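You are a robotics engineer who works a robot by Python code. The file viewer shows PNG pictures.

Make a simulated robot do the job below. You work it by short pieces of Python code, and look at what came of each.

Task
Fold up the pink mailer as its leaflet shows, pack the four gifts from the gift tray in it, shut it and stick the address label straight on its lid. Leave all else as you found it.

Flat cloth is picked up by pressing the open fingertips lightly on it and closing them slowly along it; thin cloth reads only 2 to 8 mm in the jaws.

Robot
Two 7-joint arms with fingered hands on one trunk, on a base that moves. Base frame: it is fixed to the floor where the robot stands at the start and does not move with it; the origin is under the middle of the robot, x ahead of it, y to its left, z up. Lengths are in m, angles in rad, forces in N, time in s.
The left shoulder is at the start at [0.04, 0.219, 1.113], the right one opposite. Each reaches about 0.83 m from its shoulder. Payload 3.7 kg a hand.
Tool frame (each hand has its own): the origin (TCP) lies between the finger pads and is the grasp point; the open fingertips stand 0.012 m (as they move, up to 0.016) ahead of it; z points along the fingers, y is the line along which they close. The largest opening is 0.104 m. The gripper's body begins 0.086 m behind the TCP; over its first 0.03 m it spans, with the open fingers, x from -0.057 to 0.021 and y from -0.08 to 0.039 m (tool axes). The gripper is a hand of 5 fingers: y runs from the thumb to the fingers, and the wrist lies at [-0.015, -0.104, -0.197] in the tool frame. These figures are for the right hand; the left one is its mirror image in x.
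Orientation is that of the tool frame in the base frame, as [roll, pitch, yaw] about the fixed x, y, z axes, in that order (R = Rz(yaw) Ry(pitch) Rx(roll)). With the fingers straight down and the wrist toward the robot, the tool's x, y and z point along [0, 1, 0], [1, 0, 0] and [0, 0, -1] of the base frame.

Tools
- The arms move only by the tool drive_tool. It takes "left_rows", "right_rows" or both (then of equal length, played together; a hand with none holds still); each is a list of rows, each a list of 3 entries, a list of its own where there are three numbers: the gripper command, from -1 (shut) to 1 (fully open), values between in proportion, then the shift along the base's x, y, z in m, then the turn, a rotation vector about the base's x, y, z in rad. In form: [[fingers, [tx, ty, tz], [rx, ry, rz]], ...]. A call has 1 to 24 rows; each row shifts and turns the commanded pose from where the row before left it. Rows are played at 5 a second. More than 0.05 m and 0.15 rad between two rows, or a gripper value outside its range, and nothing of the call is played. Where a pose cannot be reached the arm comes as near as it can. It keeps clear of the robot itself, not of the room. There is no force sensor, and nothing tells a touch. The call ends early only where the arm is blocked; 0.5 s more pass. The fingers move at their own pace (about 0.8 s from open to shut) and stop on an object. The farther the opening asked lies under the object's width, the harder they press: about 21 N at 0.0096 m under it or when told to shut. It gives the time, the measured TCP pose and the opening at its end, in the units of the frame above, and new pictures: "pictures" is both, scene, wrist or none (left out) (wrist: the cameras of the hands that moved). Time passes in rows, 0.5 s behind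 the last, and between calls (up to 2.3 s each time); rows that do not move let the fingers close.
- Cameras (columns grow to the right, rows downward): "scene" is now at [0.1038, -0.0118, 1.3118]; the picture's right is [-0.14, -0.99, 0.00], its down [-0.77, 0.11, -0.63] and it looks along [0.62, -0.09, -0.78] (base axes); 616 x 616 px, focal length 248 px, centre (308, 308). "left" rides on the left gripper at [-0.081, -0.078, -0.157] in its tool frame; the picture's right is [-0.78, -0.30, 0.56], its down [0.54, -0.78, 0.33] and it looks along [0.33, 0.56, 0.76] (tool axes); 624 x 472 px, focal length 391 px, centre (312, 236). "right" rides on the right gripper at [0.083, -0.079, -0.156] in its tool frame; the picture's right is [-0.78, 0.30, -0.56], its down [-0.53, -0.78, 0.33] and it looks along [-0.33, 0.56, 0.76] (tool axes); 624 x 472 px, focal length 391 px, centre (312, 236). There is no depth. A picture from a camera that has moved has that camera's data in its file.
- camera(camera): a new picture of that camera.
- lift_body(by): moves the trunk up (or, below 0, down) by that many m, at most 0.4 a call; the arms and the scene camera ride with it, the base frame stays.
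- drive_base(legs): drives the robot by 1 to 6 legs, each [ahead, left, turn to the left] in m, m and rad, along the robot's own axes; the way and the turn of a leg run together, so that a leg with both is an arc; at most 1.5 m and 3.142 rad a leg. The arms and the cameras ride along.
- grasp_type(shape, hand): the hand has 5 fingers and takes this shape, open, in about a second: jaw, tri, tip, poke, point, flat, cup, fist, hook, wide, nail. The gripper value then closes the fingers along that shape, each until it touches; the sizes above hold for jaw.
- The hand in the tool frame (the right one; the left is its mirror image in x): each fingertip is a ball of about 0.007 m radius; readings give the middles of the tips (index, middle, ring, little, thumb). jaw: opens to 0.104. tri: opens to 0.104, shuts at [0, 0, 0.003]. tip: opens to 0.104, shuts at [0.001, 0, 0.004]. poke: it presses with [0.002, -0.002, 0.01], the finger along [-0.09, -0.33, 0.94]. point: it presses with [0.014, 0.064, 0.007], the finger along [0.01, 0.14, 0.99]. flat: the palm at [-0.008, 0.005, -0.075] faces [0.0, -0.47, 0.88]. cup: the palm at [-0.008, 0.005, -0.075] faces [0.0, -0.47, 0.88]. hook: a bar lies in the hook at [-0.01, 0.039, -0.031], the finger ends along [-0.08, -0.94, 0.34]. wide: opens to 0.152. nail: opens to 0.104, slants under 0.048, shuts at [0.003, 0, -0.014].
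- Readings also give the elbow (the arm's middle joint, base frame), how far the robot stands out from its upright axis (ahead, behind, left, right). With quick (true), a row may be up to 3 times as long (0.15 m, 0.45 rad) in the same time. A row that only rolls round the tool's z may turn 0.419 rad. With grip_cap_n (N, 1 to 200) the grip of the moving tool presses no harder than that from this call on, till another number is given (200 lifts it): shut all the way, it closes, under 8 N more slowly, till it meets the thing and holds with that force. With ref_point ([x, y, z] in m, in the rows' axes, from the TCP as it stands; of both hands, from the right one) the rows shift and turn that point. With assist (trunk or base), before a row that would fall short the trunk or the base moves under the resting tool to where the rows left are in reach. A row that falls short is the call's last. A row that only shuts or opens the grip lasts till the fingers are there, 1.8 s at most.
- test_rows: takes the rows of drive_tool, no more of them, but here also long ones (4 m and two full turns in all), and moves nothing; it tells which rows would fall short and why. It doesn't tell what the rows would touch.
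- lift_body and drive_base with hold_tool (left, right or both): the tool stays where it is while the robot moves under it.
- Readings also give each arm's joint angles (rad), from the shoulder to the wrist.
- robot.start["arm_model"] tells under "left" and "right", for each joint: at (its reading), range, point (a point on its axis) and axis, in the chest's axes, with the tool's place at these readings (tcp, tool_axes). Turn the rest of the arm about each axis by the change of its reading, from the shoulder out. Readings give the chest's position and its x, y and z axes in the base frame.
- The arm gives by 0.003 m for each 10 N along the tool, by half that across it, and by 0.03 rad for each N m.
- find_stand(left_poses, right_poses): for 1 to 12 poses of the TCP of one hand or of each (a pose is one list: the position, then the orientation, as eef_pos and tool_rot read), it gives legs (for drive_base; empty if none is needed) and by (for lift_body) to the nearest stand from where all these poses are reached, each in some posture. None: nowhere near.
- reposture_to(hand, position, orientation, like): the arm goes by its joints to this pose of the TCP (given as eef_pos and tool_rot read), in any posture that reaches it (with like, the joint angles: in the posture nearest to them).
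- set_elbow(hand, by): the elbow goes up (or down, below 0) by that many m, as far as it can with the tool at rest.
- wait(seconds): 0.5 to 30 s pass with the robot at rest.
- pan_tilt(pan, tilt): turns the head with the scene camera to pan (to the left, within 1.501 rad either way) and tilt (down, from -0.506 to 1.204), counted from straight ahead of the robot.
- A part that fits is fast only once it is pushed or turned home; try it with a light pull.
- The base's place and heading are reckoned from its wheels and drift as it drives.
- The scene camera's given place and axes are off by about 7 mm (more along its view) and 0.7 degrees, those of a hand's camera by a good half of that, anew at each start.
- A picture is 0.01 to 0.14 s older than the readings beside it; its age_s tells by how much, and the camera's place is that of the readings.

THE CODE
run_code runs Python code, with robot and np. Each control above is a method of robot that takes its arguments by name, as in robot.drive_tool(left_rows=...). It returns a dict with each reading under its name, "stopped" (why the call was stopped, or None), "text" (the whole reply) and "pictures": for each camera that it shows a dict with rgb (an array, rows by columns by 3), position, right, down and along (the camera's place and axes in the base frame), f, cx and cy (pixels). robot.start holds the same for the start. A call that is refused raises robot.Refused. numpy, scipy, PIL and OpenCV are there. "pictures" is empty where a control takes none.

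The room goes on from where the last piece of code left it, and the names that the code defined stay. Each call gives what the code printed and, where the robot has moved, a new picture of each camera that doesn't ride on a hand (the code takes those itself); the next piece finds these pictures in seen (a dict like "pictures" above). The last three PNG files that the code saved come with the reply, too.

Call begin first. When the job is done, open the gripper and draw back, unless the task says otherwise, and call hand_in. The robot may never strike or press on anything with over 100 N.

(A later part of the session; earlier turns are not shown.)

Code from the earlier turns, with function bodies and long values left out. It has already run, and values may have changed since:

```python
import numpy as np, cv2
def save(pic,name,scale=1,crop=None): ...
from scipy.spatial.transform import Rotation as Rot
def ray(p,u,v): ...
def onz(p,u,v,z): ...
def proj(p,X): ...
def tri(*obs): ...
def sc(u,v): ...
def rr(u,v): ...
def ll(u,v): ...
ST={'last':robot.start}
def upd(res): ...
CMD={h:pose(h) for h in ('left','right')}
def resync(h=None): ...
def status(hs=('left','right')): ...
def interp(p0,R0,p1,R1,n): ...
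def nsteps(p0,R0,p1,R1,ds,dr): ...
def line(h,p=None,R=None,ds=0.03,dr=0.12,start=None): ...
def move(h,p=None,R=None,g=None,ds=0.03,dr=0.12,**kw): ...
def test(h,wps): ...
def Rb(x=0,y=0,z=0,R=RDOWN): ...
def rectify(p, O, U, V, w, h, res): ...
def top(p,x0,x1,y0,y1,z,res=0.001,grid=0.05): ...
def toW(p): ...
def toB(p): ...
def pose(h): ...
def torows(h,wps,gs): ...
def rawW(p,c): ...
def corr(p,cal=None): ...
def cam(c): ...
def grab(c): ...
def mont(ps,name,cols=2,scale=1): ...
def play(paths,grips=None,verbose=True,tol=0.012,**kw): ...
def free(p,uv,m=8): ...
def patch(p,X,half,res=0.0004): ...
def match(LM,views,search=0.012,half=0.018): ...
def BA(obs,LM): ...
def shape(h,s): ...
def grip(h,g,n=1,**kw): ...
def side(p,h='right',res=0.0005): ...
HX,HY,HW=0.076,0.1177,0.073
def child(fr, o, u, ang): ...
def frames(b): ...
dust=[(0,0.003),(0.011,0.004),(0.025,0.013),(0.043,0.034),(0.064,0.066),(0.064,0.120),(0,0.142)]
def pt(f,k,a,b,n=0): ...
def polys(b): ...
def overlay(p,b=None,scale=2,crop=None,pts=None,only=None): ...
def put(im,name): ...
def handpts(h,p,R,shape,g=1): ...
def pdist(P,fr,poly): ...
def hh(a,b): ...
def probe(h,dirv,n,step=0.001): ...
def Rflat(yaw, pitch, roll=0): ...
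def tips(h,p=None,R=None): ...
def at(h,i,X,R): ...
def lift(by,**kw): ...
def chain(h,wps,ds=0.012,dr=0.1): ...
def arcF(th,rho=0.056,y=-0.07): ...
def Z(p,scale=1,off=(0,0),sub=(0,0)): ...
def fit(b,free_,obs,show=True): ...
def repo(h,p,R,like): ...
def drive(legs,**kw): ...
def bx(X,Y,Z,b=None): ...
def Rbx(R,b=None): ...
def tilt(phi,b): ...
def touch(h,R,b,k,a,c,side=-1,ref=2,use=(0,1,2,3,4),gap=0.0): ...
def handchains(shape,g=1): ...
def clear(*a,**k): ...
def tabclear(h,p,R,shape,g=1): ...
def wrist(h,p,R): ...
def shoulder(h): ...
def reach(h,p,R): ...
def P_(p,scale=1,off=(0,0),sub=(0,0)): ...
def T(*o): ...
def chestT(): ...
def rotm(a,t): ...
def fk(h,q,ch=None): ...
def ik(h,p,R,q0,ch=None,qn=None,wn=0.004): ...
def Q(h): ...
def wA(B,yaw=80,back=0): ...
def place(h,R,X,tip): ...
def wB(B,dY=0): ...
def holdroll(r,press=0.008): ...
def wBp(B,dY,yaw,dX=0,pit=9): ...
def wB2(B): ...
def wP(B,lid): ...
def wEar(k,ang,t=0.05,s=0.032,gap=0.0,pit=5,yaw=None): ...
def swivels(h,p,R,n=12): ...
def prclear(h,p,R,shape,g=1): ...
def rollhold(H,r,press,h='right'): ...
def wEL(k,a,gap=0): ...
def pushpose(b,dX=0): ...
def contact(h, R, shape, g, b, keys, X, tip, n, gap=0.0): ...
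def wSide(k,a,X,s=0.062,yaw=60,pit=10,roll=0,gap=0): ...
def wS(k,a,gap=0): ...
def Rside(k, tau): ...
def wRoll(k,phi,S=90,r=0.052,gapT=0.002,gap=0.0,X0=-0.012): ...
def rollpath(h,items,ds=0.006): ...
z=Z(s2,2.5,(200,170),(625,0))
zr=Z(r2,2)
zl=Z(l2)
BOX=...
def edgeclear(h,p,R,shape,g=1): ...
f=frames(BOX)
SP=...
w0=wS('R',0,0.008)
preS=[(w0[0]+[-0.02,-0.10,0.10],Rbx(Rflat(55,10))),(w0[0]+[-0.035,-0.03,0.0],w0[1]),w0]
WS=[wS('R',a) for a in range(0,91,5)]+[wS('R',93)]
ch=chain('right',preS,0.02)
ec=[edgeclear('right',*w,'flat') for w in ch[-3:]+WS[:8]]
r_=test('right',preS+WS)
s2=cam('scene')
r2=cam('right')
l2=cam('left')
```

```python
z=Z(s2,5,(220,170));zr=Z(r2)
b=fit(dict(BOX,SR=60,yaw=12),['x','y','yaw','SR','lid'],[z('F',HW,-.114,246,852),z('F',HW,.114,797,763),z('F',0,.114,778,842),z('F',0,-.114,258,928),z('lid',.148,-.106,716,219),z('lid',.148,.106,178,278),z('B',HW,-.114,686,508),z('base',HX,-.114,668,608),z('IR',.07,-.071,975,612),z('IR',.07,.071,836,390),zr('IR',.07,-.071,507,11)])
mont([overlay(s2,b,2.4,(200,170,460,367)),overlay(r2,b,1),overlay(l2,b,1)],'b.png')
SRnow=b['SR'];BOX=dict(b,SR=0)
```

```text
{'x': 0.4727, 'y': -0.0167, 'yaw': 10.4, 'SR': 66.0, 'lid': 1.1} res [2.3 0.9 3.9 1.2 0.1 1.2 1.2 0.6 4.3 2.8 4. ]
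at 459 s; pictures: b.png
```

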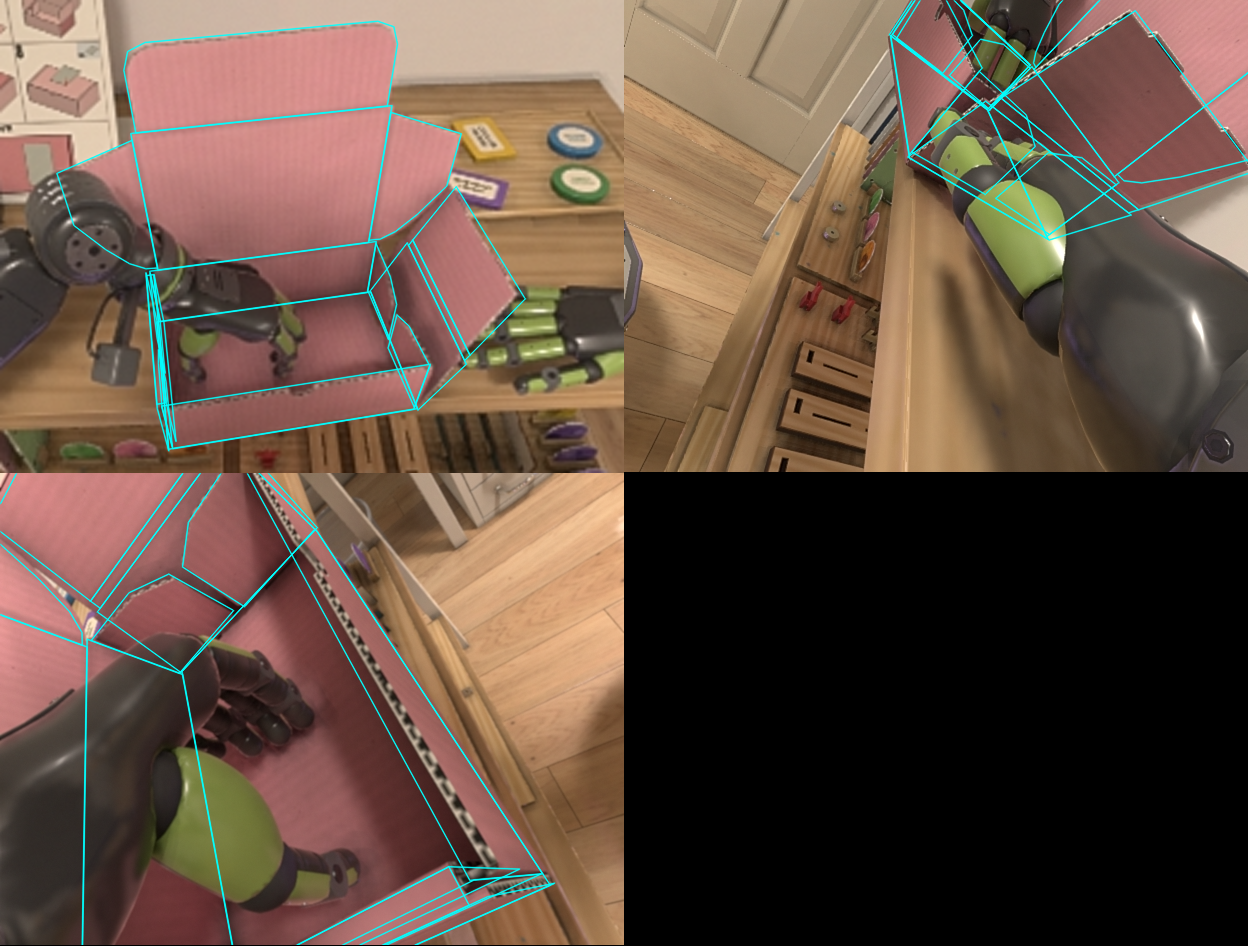

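```python
BOX['F']=87
p0,R0_=CMD['right'];t0=tips('right',p0,R0_)[1];f=frames(BOX);O,_,Vax,_=f['SR']
def swing(d): 
    c=[Rot.from_rotvec(s*np.radians(d)*Vax).apply(t0-O)+O for s in(1,-1)];t=max(c,key=lambda v:v[1]*np.sign(d) if d else 0);return (p0+t-t0,R0_)
play({'right':chain('right',[swing(d) for d in (4,8,12)],0.004)})
i1=[overlay(cam('left'),None,1),overlay(cam('scene'),None,4,(290,220,446,338))]
play({'right':chain('right',[swing(d) for d in (16,20)],0.004)})
mont(i1+[overlay(cam('left'),dict(BOX,SR=86),1),overlay(cam('scene'),None,4,(290,220,446,338))],'b.png')
```

```text
right pos [ 0.4399 -0.2496  0.8636] err mm [ 1.1 -1.5 -0.7] rot err [ 0.002 -0.004 -0.   ] open 0.0 q [0.3, 0.78, -0.11, 1.62, 1.8, -1.54, -1.24]
right pos [ 0.4386 -0.2405  0.8649] err mm [ 1.2 -0.6 -1.3] rot err [ 0.005 -0.    -0.003] open 0.0 q [0.3, 0.77, -0.11, 1.66, 1.8, -1.52, -1.21]
at 462 s; pictures: scene, b.png
```

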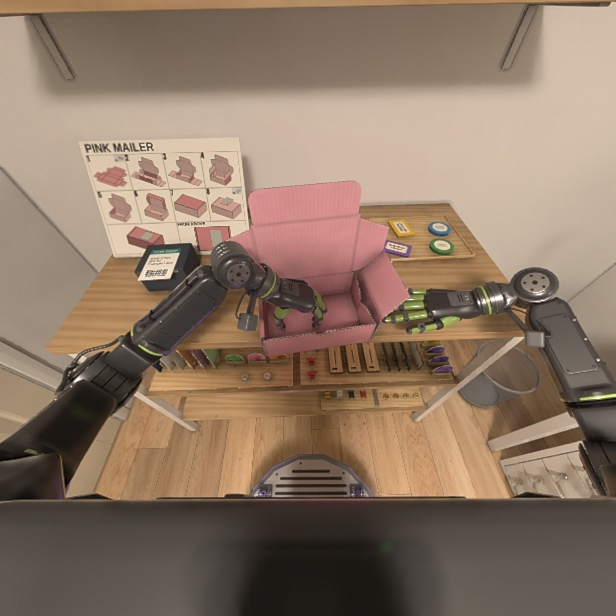

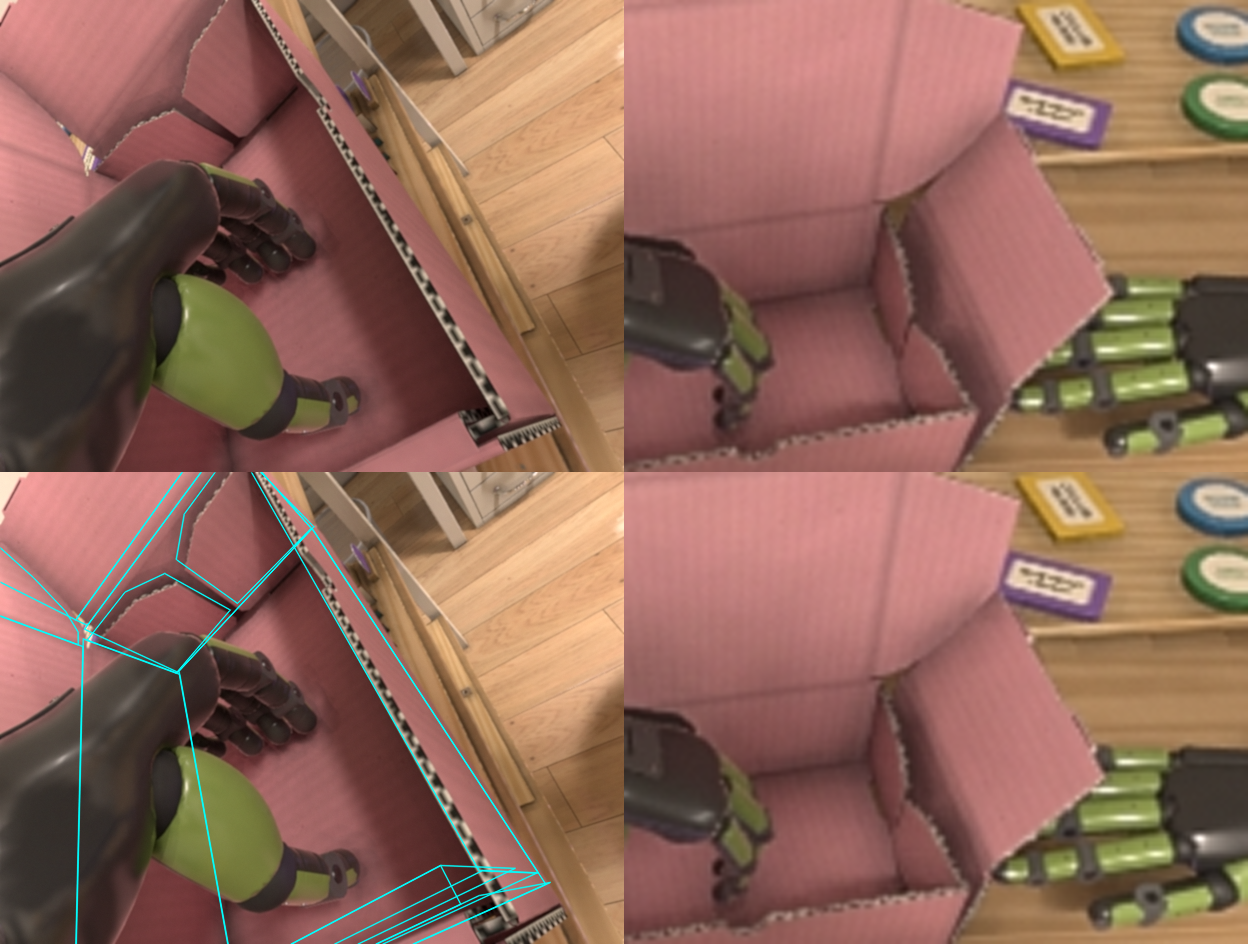

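```python
play({'right':chain('right',[swing(d) for d in (10,0,-10,-20,-28)]+[(swing(-28)[0]+[0,-0.09,0.0],R0_),(swing(-28)[0]+[-0.02,-0.12,0.10],Rbx(Rflat(70,10)))],0.012)})
s2=cam('scene');r2=cam('right');l2=cam('left')
put(overlay(s2,None,5,(220,170,440,370)),'a.png');mont([overlay(r2,None,1),overlay(l2,None,1)],'b.png')
```

```text
right pos [ 0.4257 -0.4014  0.9394] err mm [ 0.9 -0.5  0.1] rot err [ 0.    -0.005  0.003] open 0.0 q [0.33, 1.02, 0.11, 1.38, 2.0, -1.78, -1.34]
at 468 s; pictures: scene, a.png, b.png
```

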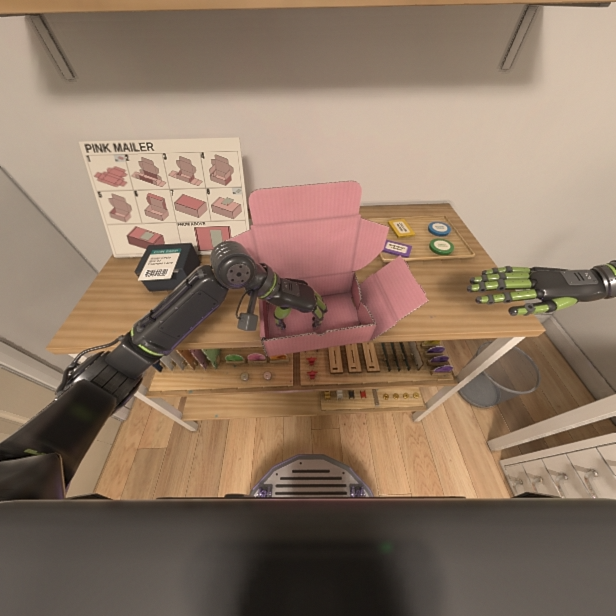

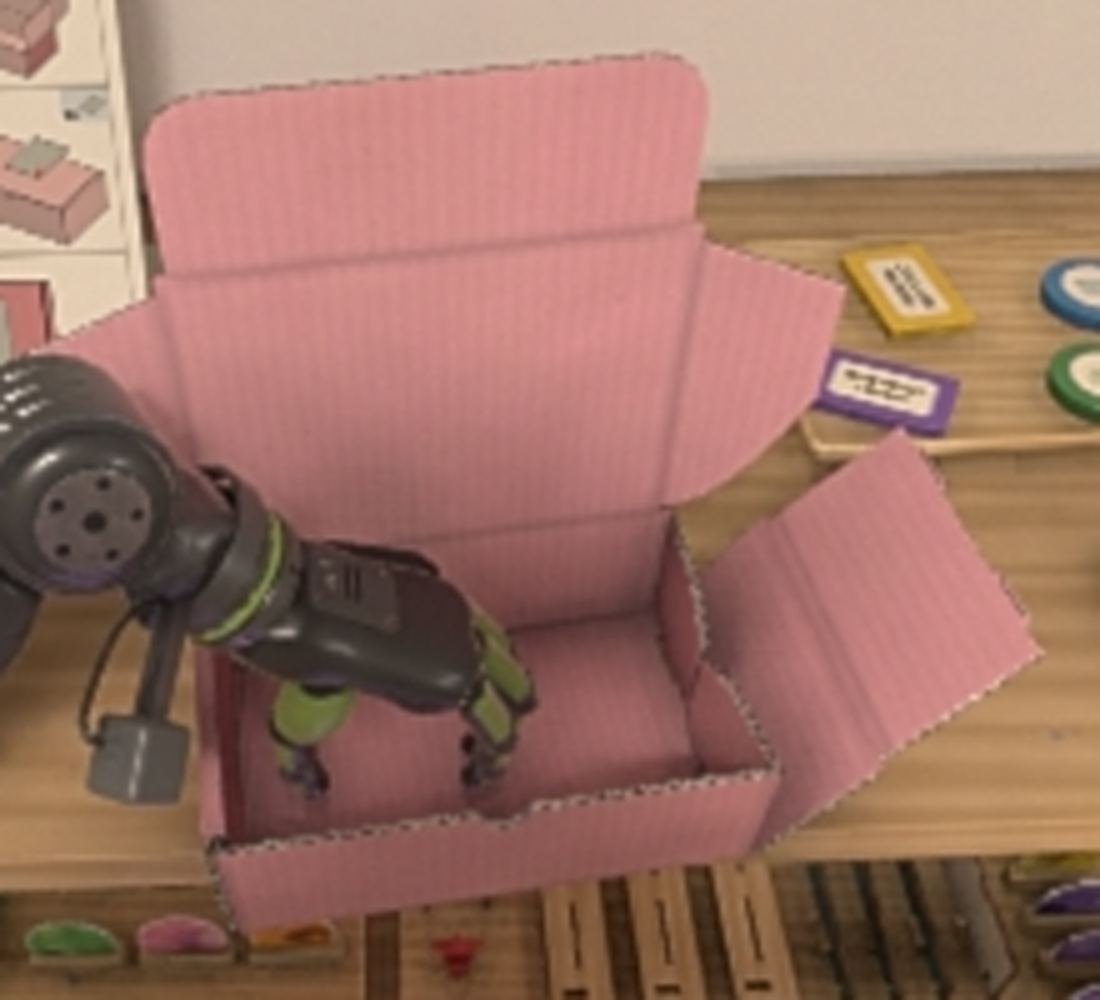

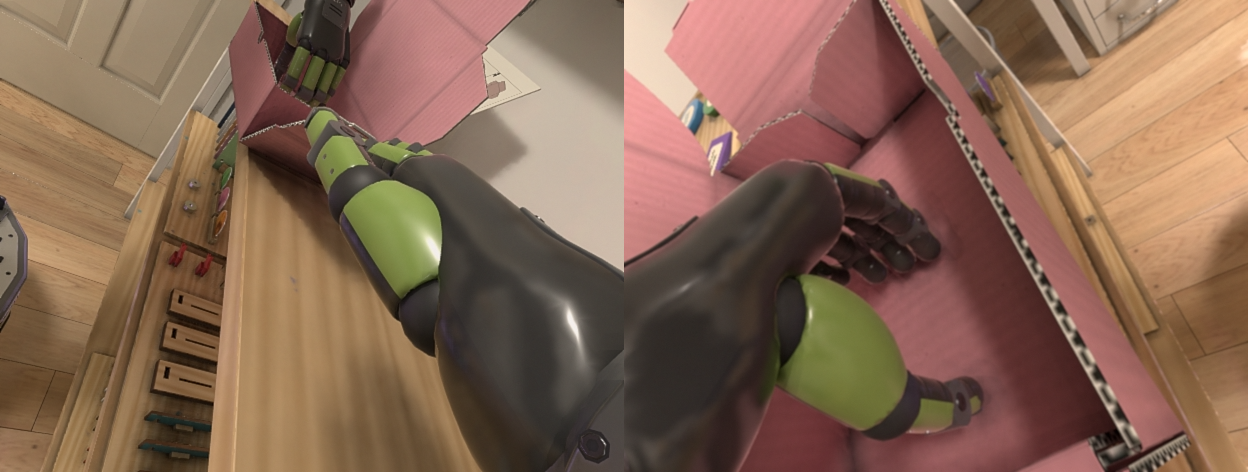

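```python
z=Z(s2,5,(220,170));zr=Z(r2);zl=Z(l2,1,(0,0),(624,0))
BOX=fit(dict(BOX,SR=45),['x','y','yaw','SR','MR','lid','DR','F'],[z('F',HW,-.114,220,852),z('F',HW,.114,774,770),z('F',0,.114,755,850),z('F',0,-.114,236,930),z('lid',.148,-.106,701,224),z('lid',.148,.106,156,279),z('B',HW,-.114,673,508),z('base',HX,-.114,654,612),z('IR',.07,-.071,1043,653),z('IR',.07,.071,901,430),z('SR',HW,.0775,768,519),z('DR',.064,.12,845,288),zr('DR',.064,.12,487,96),zr('DR',0,.142,483,53),zl('IR',.07,.071,690,0+2),zl('SR',HW,.0775,666,52)][:-2])
move('left',CMD['left'][0]+[0,0,0.018],ds=0.008)
HOLDL=(bx(0.0,0.018,0.012),Rbx(Rb(z=-88)));h=rollhold(HOLDL,5,0.011,'left')
play({'left':chain('left',[(h[0]+[0,0,0.018],h[1])],0.01)+[(h[0]+[0,0,0.018],h[1])]*3},{'left':0.7});move('left',*h,ds=0.005);print(ST['last']['left_fingertips'])
Rr=Rbx(Rflat(42,8))
wd=touch('right',Rr,BOX,'DR',0.042,0.09,side=1,use=(0,1,2,3));Nn=frames(BOX)['lid'][3]
WD=[(wd[0]+Nn*0.015,Rr)]+[(wd[0]-Nn*d,Rr) for d in (0,0.015,0.03,0.042)]
pre=[(WD[0][0]+[-0.01,-0.09,0.0],Rbx(Rflat(50,8)))]
ch=chain('right',pre+WD[:1],0.02)
print([clear('right',*w,'flat',1,BOX,0.008) for w in ch],clear('right',*wd,'flat',1,BOX),np.round(tips('right',*wd),3),hh(('right',*wd,'flat'),('left',*h,'jaw',.7)))
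r_=test('right',pre+WD)
put(overlay(cam('scene'),BOX,3,(200,170,460,370)),'a.png')
```

```text
{'x': 0.4728, 'y': -0.0093, 'yaw': 9.7, 'SR': 48.6, 'MR': 0.5, 'lid': 1.5, 'DR': 9.9, 'F': 86.6} res [0.7 1.3 2.3 1.  0.3 0.4 0.9 0.4 0.4 1.2 0.3 0.8 2.6 0.7]
left pos [0.4548 0.0233 0.8886] err mm [-1.9 -0.9  2.4] rot err [-0.004  0.003  0.002] open 0.0621 q [0.8, 0.44, -0.8, 1.89, 1.15, -1.43, -0.42]
left pos [0.4689 0.006  0.8847] err mm [-0.6 -2.4  2.5] rot err [0.002 0.002 0.003] open 0.0878 q [0.82, 0.39, -0.83, 1.84, 1.07, -1.41, -0.35]
left pos [0.4684 0.0073 0.8732] err mm [-1.  -1.1  9. ] rot err [-0.008 -0.003  0.004] open 0.0877 q [0.79, 0.4, -0.83, 1.83, 1.06, -1.38, -0.38]
[[-0.0059, 0.0509, 0.0033], [0.0115, 0.0512, 0.0037], [0.0279, 0.0511, 0.0003], [0.0427, 0.052, -0.0161], [0.0001, -0.0522, 0.0036]]
[{}, {}, {}, {}, {}, {}, {}, {}, {}, {}, {}, {}] {'DR': 2.2} [[ 0.524 -0.119  1.022]
 [ 0.549 -0.123  1.026]
 [ 0.561 -0.142  1.026]
 [ 0.562 -0.177  1.029]
 [ 0.475 -0.134  1.03 ]] 114.3
every row is in reach
right fingertips at the last pose, as now bent (base frame): [[0.684, -0.363, 1.021], [0.709, -0.363, 1.025], [0.723, -0.382, 1.026], [0.728, -0.416, 1.029], [0.636, -0.386, 1.03]]
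at 472 s; pictures: scene, a.png
```

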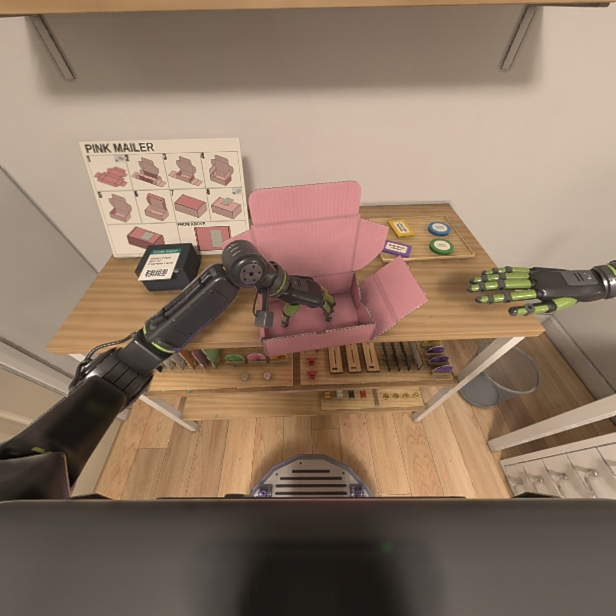

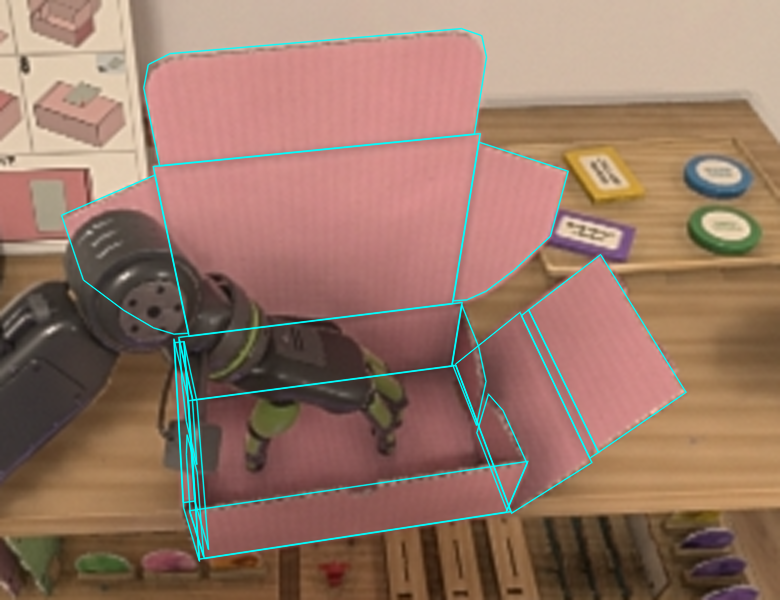

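```python
sh=bx(0,-0.010,0)-bx(0,0,0)
WD=[(p+sh,R) for p,R in WD]
play({'right':chain('right',pre+WD[:1],0.02)})
play({'right':chain('right',WD[1:],0.006)+[WD[-1]]*5});s1=cam('scene')
play({'right':chain('right',[WD[0],pre[0],(pre[0][0]+[0,-0.1,-0.03],Rbx(Rflat(70,15)))],0.015)})
s2=cam('scene');r2=cam('right');l2=cam('left')
mont([overlay(s1,BOX,2.4,(200,160,460,357)),overlay(s2,BOX,2.4,(200,160,460,357)),overlay(r2,BOX,1),overlay(l2,BOX,1)],'a.png')
```

```text
right pos [ 0.4735 -0.1977  0.9655] err mm [ 1.  -0.3  0.8] rot err [0.003 0.    0.005] open 0.0 q [0.29, 0.87, -0.09, 2.1, 1.43, -1.1, -0.36]
right pos [ 0.5281 -0.1878  0.9644] err mm [-0.6 -0.   0.5] rot err [ 0.004 -0.005  0.001] open 0.0 q [0.49, 0.77, -0.23, 1.91, 1.38, -1.12, -0.41]
right pos [ 0.4591 -0.3785  0.9344] err mm [-1.7 -1.  -0.3] rot err [ 0.005 -0.007  0.002] open 0.0 q [0.5, 0.99, -0.08, 1.37, 1.91, -1.71, -1.28]
at 482 s; pictures: scene, a.png
```

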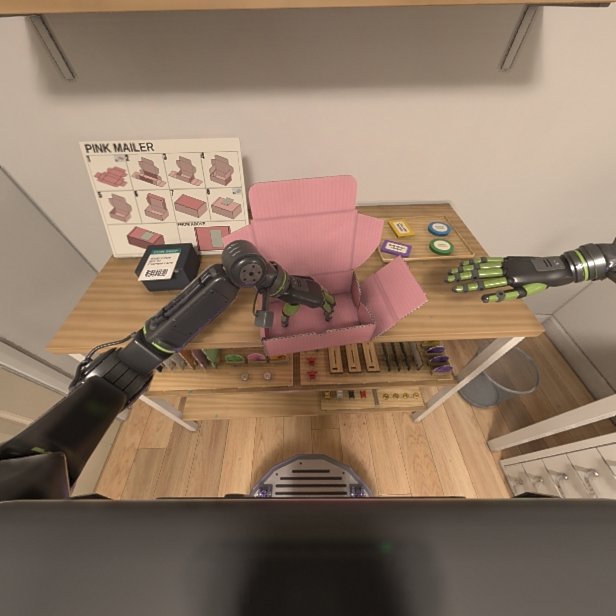

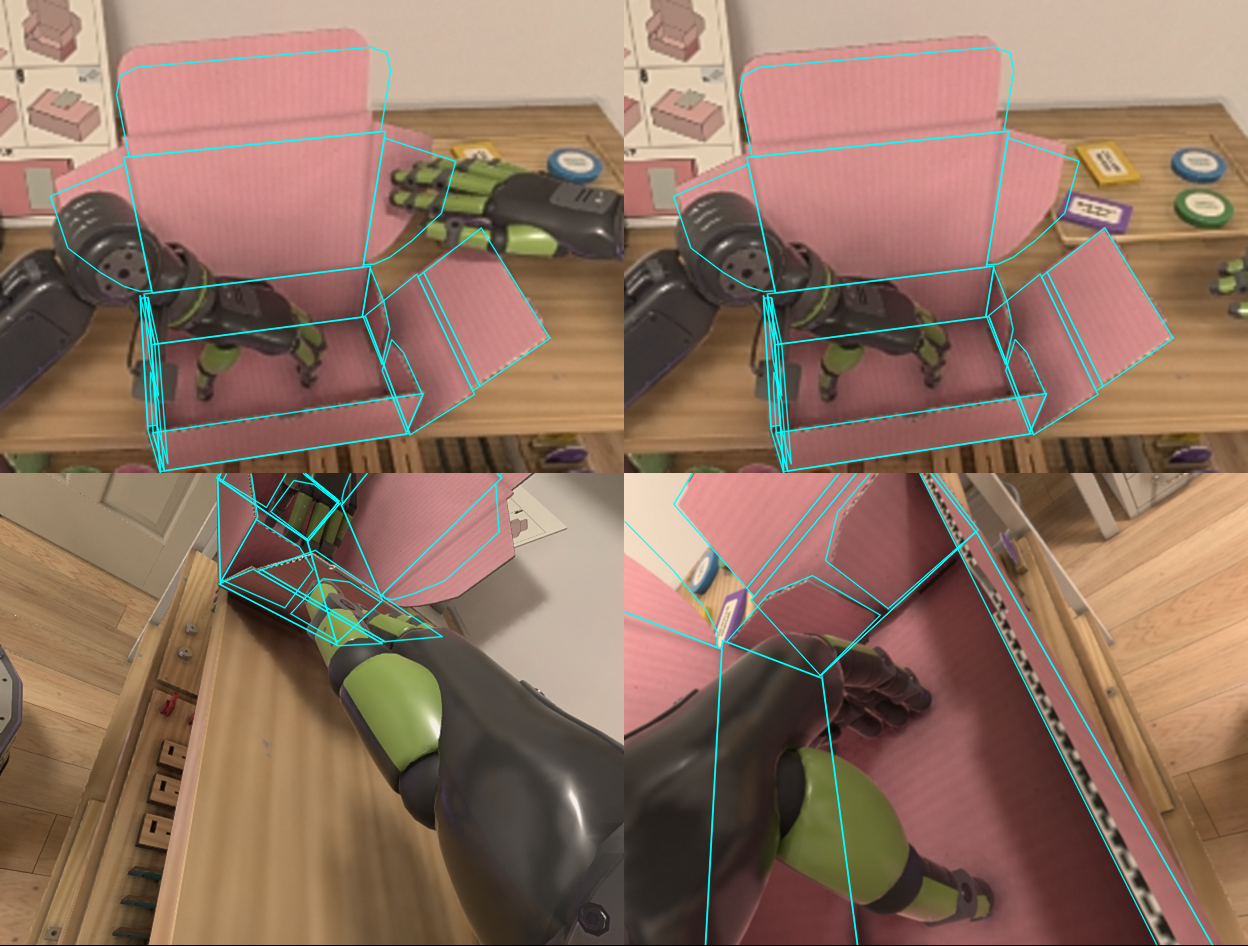

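```python
BOX.update(lid=-7,DR=1,MR=0)
def wS2(a,gap=0): return wSide('R',a,-0.012,0.06,80,10,gap=gap)
w0=wS2(46,0.008)
WS=[wS2(a) for a in range(48,91,6)]+[wS2(93)]
pre=[(w0[0]+[0.005,-0.06,0.0],w0[1]),w0]
ch=chain('right',pre,0.015);print([clear('right',*w,'flat',1,BOX,0.005) for w in ch],[tabclear('right',*w,'flat') for w in ch])
r_=test('right',pre+WS)
if 'every row' in r_['text']:
    play({'right':ch});play({'right':chain('right',WS[:6],0.005)})
    i1=[overlay(cam('left'),dict(BOX,SR=78),1),overlay(cam('scene'),dict(BOX,SR=78),4,(290,220,446,338))]
    mont(i1,'b.png')
```

```text
[{}, {}, {}, {}, {}, {}, {}, {}, {}, {}, {}, {}, {}] [104.3, 93.1, 82.0, 70.9, 59.7, 48.6, 37.5, 26.3, 26.3, 26.3, 26.3, 26.3, 26.3]
every row is in reach
right fingertips at the last pose, as now bent (base frame): [[0.583, -0.411, 0.92], [0.604, -0.396, 0.924], [0.627, -0.402, 0.925], [0.652, -0.425, 0.929], [0.56, -0.458, 0.931]]
right pos [ 0.477  -0.2726  0.8364] err mm [-1.7 -0.8 -1. ] rot err [ 0.     0.005 -0.003] open 0.0 q [0.5, 0.72, -0.23, 1.3, 1.78, -1.65, -1.44]
right pos [ 0.4724 -0.2414  0.8624] err mm [-0.8 -1.7 -0.5] rot err [ 0.003  0.001 -0.004] open 0.0 q [0.49, 0.73, -0.24, 1.45, 1.8, -1.6, -1.31]
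at 488 s; pictures: scene, b.png
```

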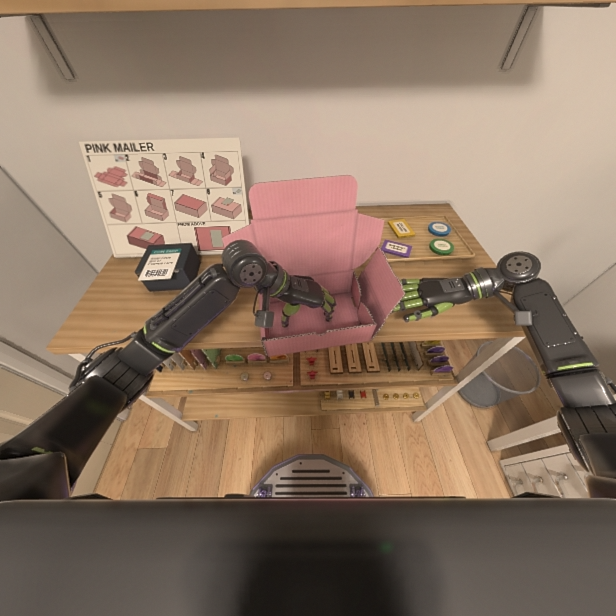

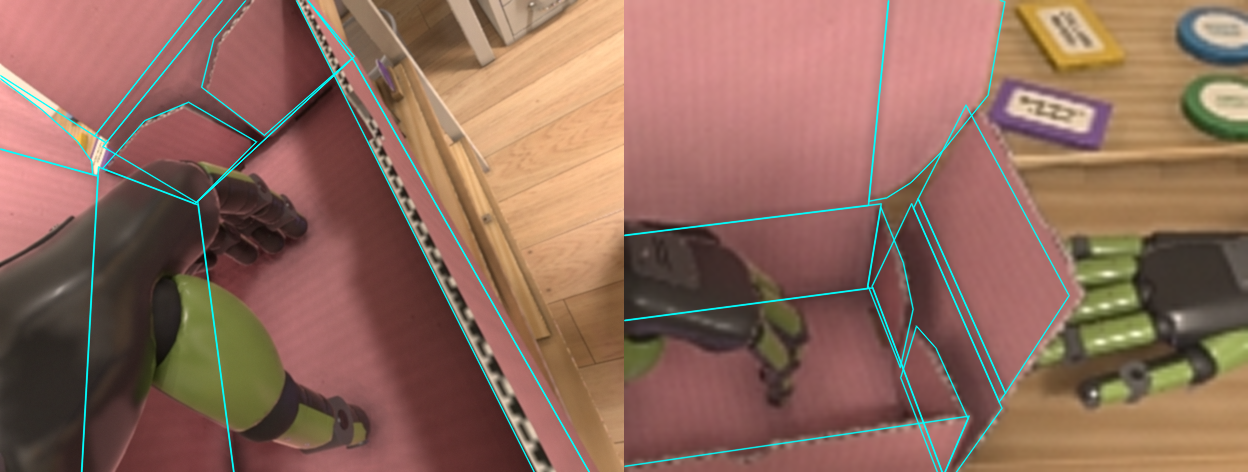

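```python
play({'right':chain('right',WS[6:]+[wS2(96)],0.004)+[wS2(96)]*8});status(('left',))
i1=[overlay(cam('left'),dict(BOX,SR=90),1),overlay(cam('scene'),dict(BOX,SR=90),4,(290,220,446,338))]
play({'right':chain('right',[wS2(a) for a in (85,75,65,55)]+[(wS2(55)[0]+[0.008,-0.07,0.0],wS2(55)[1]),(bx(-0.012,-0.33,0.11),Rside('R',38))],0.015)})
shape('right','jaw')
move('left',CMD['left'][0]+[0,0,0.02],ds=0.008)
HOLDL=(bx(0.0,0.044,0.012),Rbx(Rb(z=-88)));h=rollhold(HOLDL,5,0.011,'left')
play({'left':[CMD['left']]*4},{'left':0.15},verbose=False)
play({'left':chain('left',[(h[0]+[0,0,0.018],h[1])],0.01)});move('left',*h,ds=0.005)
b=dict(BOX,SR=63)
mont(i1+[overlay(cam('left'),b,1),overlay(cam('right'),b,1)],'b.png')
for phi in (0,30,60,90,110,135,160,180):
    p,R,g,b=wRoll('R',phi,X0=0.012);print(phi,np.round(p,3),round(g,2),clear('right',p,R,'jaw',g,b,0.01),hh(('right',p,R,'jaw',g),('left',*h,'jaw',.15)),clear('left',*rollhold(HOLDL,5,0,'left'),'jaw',.15,b,0.015),reach('right',p,R),np.round(Rot.from_euler('z',-BOX['yaw'],degrees=True).apply(p-bx(0,0,0)),3))
```

```text
right pos [ 0.4697 -0.2214  0.8675] err mm [-0.4 -0.   0.8] rot err [ 0.014  0.003 -0.007] open 0.0 q [0.48, 0.71, -0.25, 1.5, 1.79, -1.57, -1.26]
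left pos [0.4685 0.0066 0.8725] err mm [-0.9 -1.8  8.3] rot err [-0.012 -0.006  0.005] open 0.0873 q [0.79, 0.4, -0.83, 1.83, 1.06, -1.37, -0.38]
right pos [ 0.5149 -0.3365  0.9713] err mm [-1.8  0.1 -1.7] rot err [ 0.008 -0.001 -0.004] open 0.0 q [1.16, 0.79, -0.84, 0.59, 2.34, -2.01, -1.71]
jaw 0.1001 [[0.0056, 0.0591, 0.0026], [-0.011, 0.0619, 0.0039], [-0.0283, 0.0656, -0.0018], [-0.044, 0.0592, -0.0208], [0.0104, -0.0517, 0.0041]] [ 0.5148 -0.3366  0.9709]
left pos [0.4688 0.0078 0.8872] err mm [-0.6 -0.5  3. ] rot err [0.001 0.002 0.005] open 0.0877 q [0.81, 0.39, -0.82, 1.85, 1.07, -1.42, -0.35]
left pos [0.4636 0.0335 0.8844] err mm [-1.5 -0.5  2.2] rot err [0.001 0.003 0.005] open 0.0603 q [0.78, 0.46, -0.78, 1.89, 1.11, -1.42, -0.38]
left pos [0.4647 0.0323 0.8757] err mm [-0.3 -1.8 11.5] rot err [-0.009 -0.005  0.003] open 0.0599 q [0.76, 0.46, -0.79, 1.88, 1.1, -1.39, -0.4]
0 [ 0.512 -0.164  0.973] 0.23 {'IR': -0.6} 130.3 {'base': 0.7, 'ML': 14.2, 'IL': 10.6} 0.526 [ 0.012 -0.16   0.11 ]
30 [ 0.507 -0.138  0.973] 0.23 {'IR': 0.4} 106.1 {'base': 0.7, 'ML': 14.2, 'IL': 10.6} 0.509 [ 0.012 -0.132  0.11 ]
60 [ 0.503 -0.115  0.96 ] 0.23 {'IR': 0.0} 77.5 {'base': 0.7, 'ML': 14.2, 'IL': 10.6} 0.497 [ 0.012 -0.11   0.097]
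90 [ 0.501 -0.102  0.938] 0.16 {'BR': 5.3, 'SR': 1.6, 'IR': -0.4} 51.7 {'base': 0.7, 'ML': 14.2, 'IL': 10.6} 0.491 [ 0.012 -0.096  0.075]
110 [ 0.501 -0.101  0.926] 0.09 {'BR': 5.0, 'SR': 1.3, 'IR': -0.5} 41.0 {'base': 0.7, 'ML': 14.2, 'IL': 10.6} 0.482 [ 0.012 -0.095  0.063]
135 [ 0.501 -0.104  0.91 ] -0.11 {'BR': 4.6, 'SR': 0.9, 'IR': -0.9} 33.1 {'base': 0.7, 'ML': 14.2, 'IL': 10.6} 0.476 [ 0.012 -0.099  0.047]
160 [ 0.503 -0.112  0.896] -0.43 {'BR': 4.1, 'SR': 0.4, 'IR': -1.5} 38.5 {'base': 0.7, 'ML': 14.2, 'IL': 10.6} 0.475 [ 0.012 -0.106  0.033]
180 [ 0.504 -0.121  0.888] -0.76 {'FR': 6.4, 'BR': 3.6, 'SR': -0.1, 'IR': -2.1} 51.5 {'base': 0.7, 'ML': 14.2, 'IL': 10.6} 0.477 [ 0.012 -0.115  0.025]
at 502 s; pictures: scene, b.png
```

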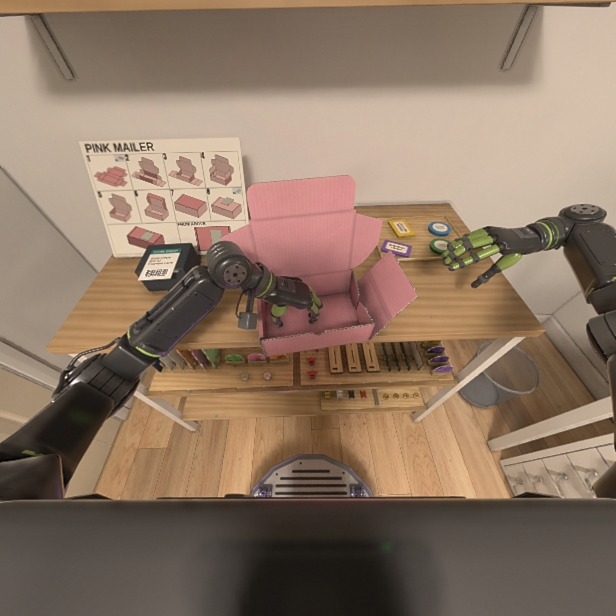

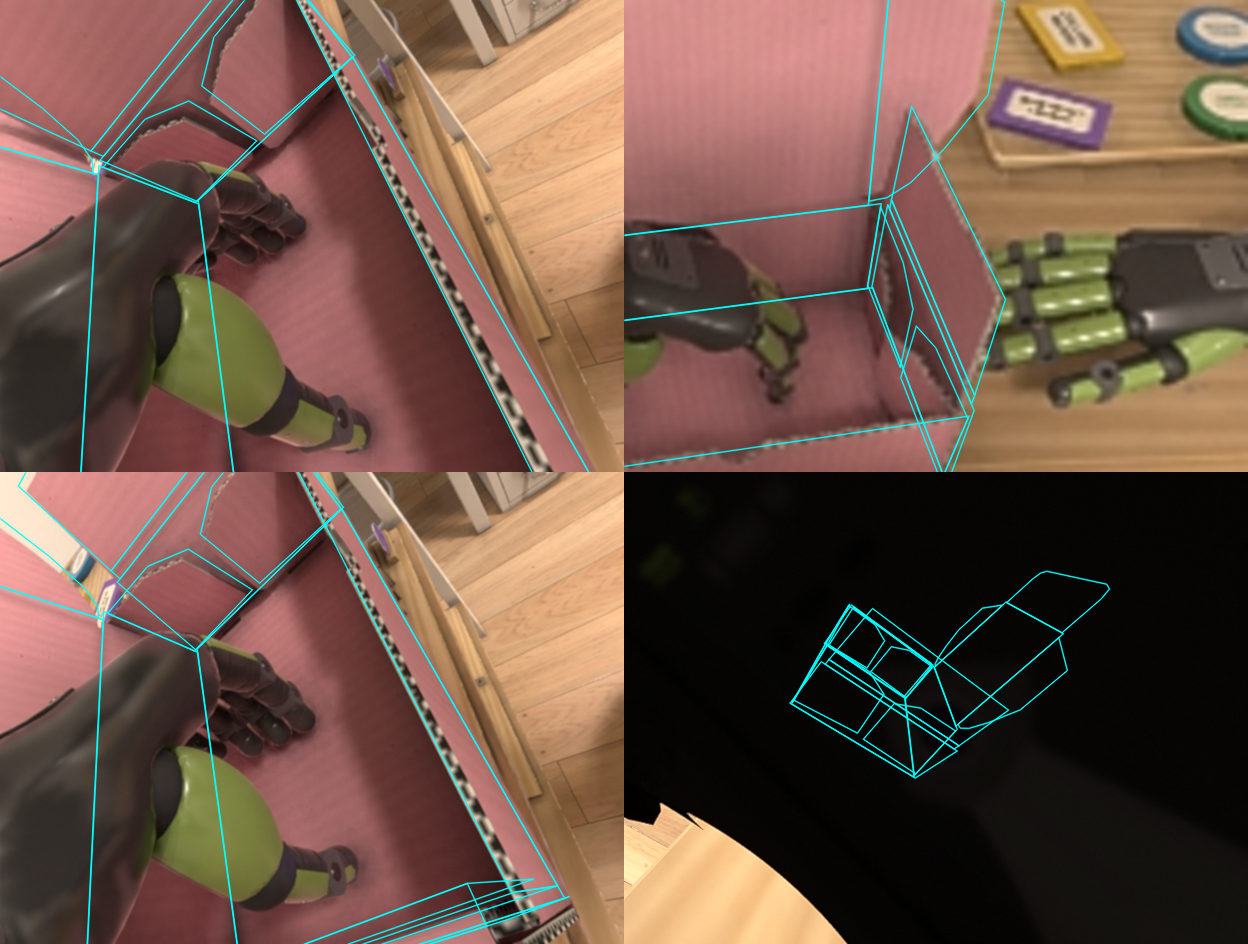

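```python
p0,R0_,g0,b0=wRoll('R',0,S=63,gap=0.026)
move('right',p0+[0,-0.01,0],R0_,g=g0,ds=0.015)
s2=cam('scene');r2=cam('right');l2=cam('left')
put(overlay(s2,None,5,(220,170,440,370)),'a.png');mont([overlay(r2,dict(BOX,SR=63),1),overlay(l2,None,1)],'b.png')
```

```text
right pos [ 0.4992 -0.2601  0.9431] err mm [-2.7 -0.4  0.3] rot err [-0.002 -0.004 -0.   ] open 0.0644 q [0.95, 0.85, -0.82, 1.01, 2.44, -1.72, -1.61]
at 503 s; pictures: scene, a.png, b.png
```

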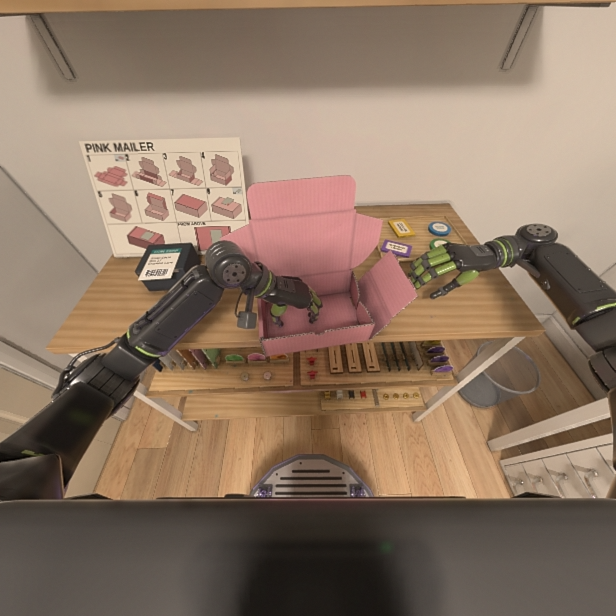

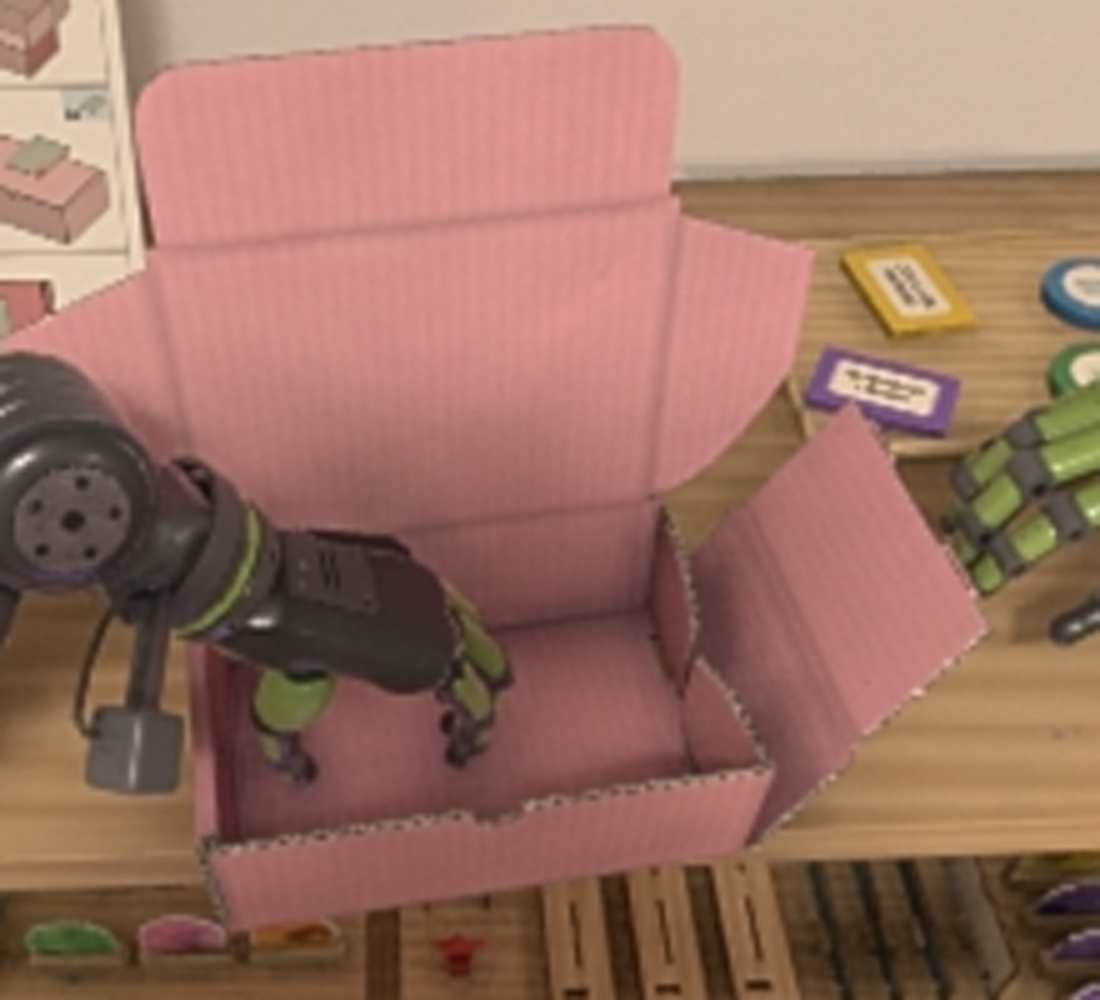

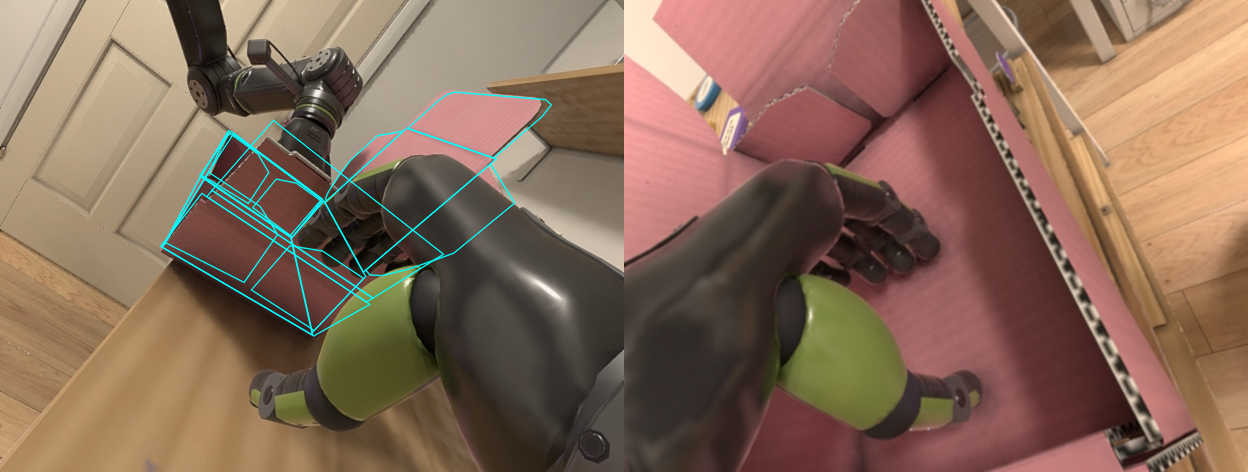

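```python
z=Z(s2,5,(220,170));zr=Z(r2)
BOX=fit(dict(BOX,SR=60),['x','y','yaw','SR','MR','lid','DR','F'],[z('F',HW,-.114,214,846),z('F',HW,.114,768,768),z('F',0,.114,750,846),z('F',0,-.114,230,928),z('lid',.148,-.106,678,198),z('lid',.148,.106,148,251),z('B',HW,-.114,663,503),z('base',HX,-.114,648,610),z('IR',.07,-.071,986,631),z('IR',.07,.071,851,403),z('SR',HW,.0775,743,508),z('DR',.064,.12,812,250),zr('IR',.07,-.071,267,137)])
p0,R0_,g0,b0=wRoll('R',0,S=BOX['SR']-2,gap=0.012)
items=[(p0,R0_,g0)]+[wRoll('R',ph,S=S_)[:3] for ph,S_ in[(0,62),(10,72),(20,82),(30,90),(45,90),(60,90),(75,90),(90,90)]]
r_=test('right',[i[:2] for i in items]+[wRoll('R',ph)[:2] for ph in (110,135,160,180)])
if 'every row' in r_['text']:
    play(*rollpath('right',items[:6]));b=wRoll('R',45)[3];i1=[overlay(cam('left'),b,1),overlay(cam('scene'),b,4,(280,230,436,348))]
    play(*rollpath('right',items[6:]));status(('left',));b=wRoll('R',90)[3]
    mont(i1+[overlay(cam('left'),b,1),overlay(cam('right'),b,1)],'b.png')
```

```text
{'x': 0.4739, 'y': -0.0049, 'yaw': 9.8, 'SR': 59.4, 'MR': -4.9, 'lid': -5.6, 'DR': -2.6, 'F': 86.8} res [1.4 0.8 3.1 0.5 0.1 0.4 0.3 0.7 3.9 2.9 0.5 0.7 0.8]
every row is in reach
right fingertips at the last pose, as now bent (base frame): [[0.584, -0.346, 0.884], [0.6, -0.342, 0.884], [0.615, -0.337, 0.888], [0.63, -0.33, 0.9], [0.613, -0.421, 0.885]]
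right pos [ 0.4788 -0.1274  0.9687] err mm [-3.7 -2.3  0.5] rot err [ 0.006 -0.006  0.001] open 0.0635 q [0.99, 0.82, -0.91, 1.48, 2.32, -1.32, -1.3]
right pos [ 0.4774 -0.1012  0.9408] err mm [-1.1  0.6  2.8] rot err [ 0.006 -0.002 -0.004] open 0.0601 q [1.01, 0.78, -0.98, 1.55, 2.17, -1.25, -1.21]
left pos [0.4652 0.0324 0.8749] err mm [ 0.1 -1.6 10.7] rot err [-0.01  -0.005  0.005] open 0.0593 q [0.76, 0.46, -0.79, 1.88, 1.1, -1.39, -0.4]
at 512 s; pictures: scene, b.png
```

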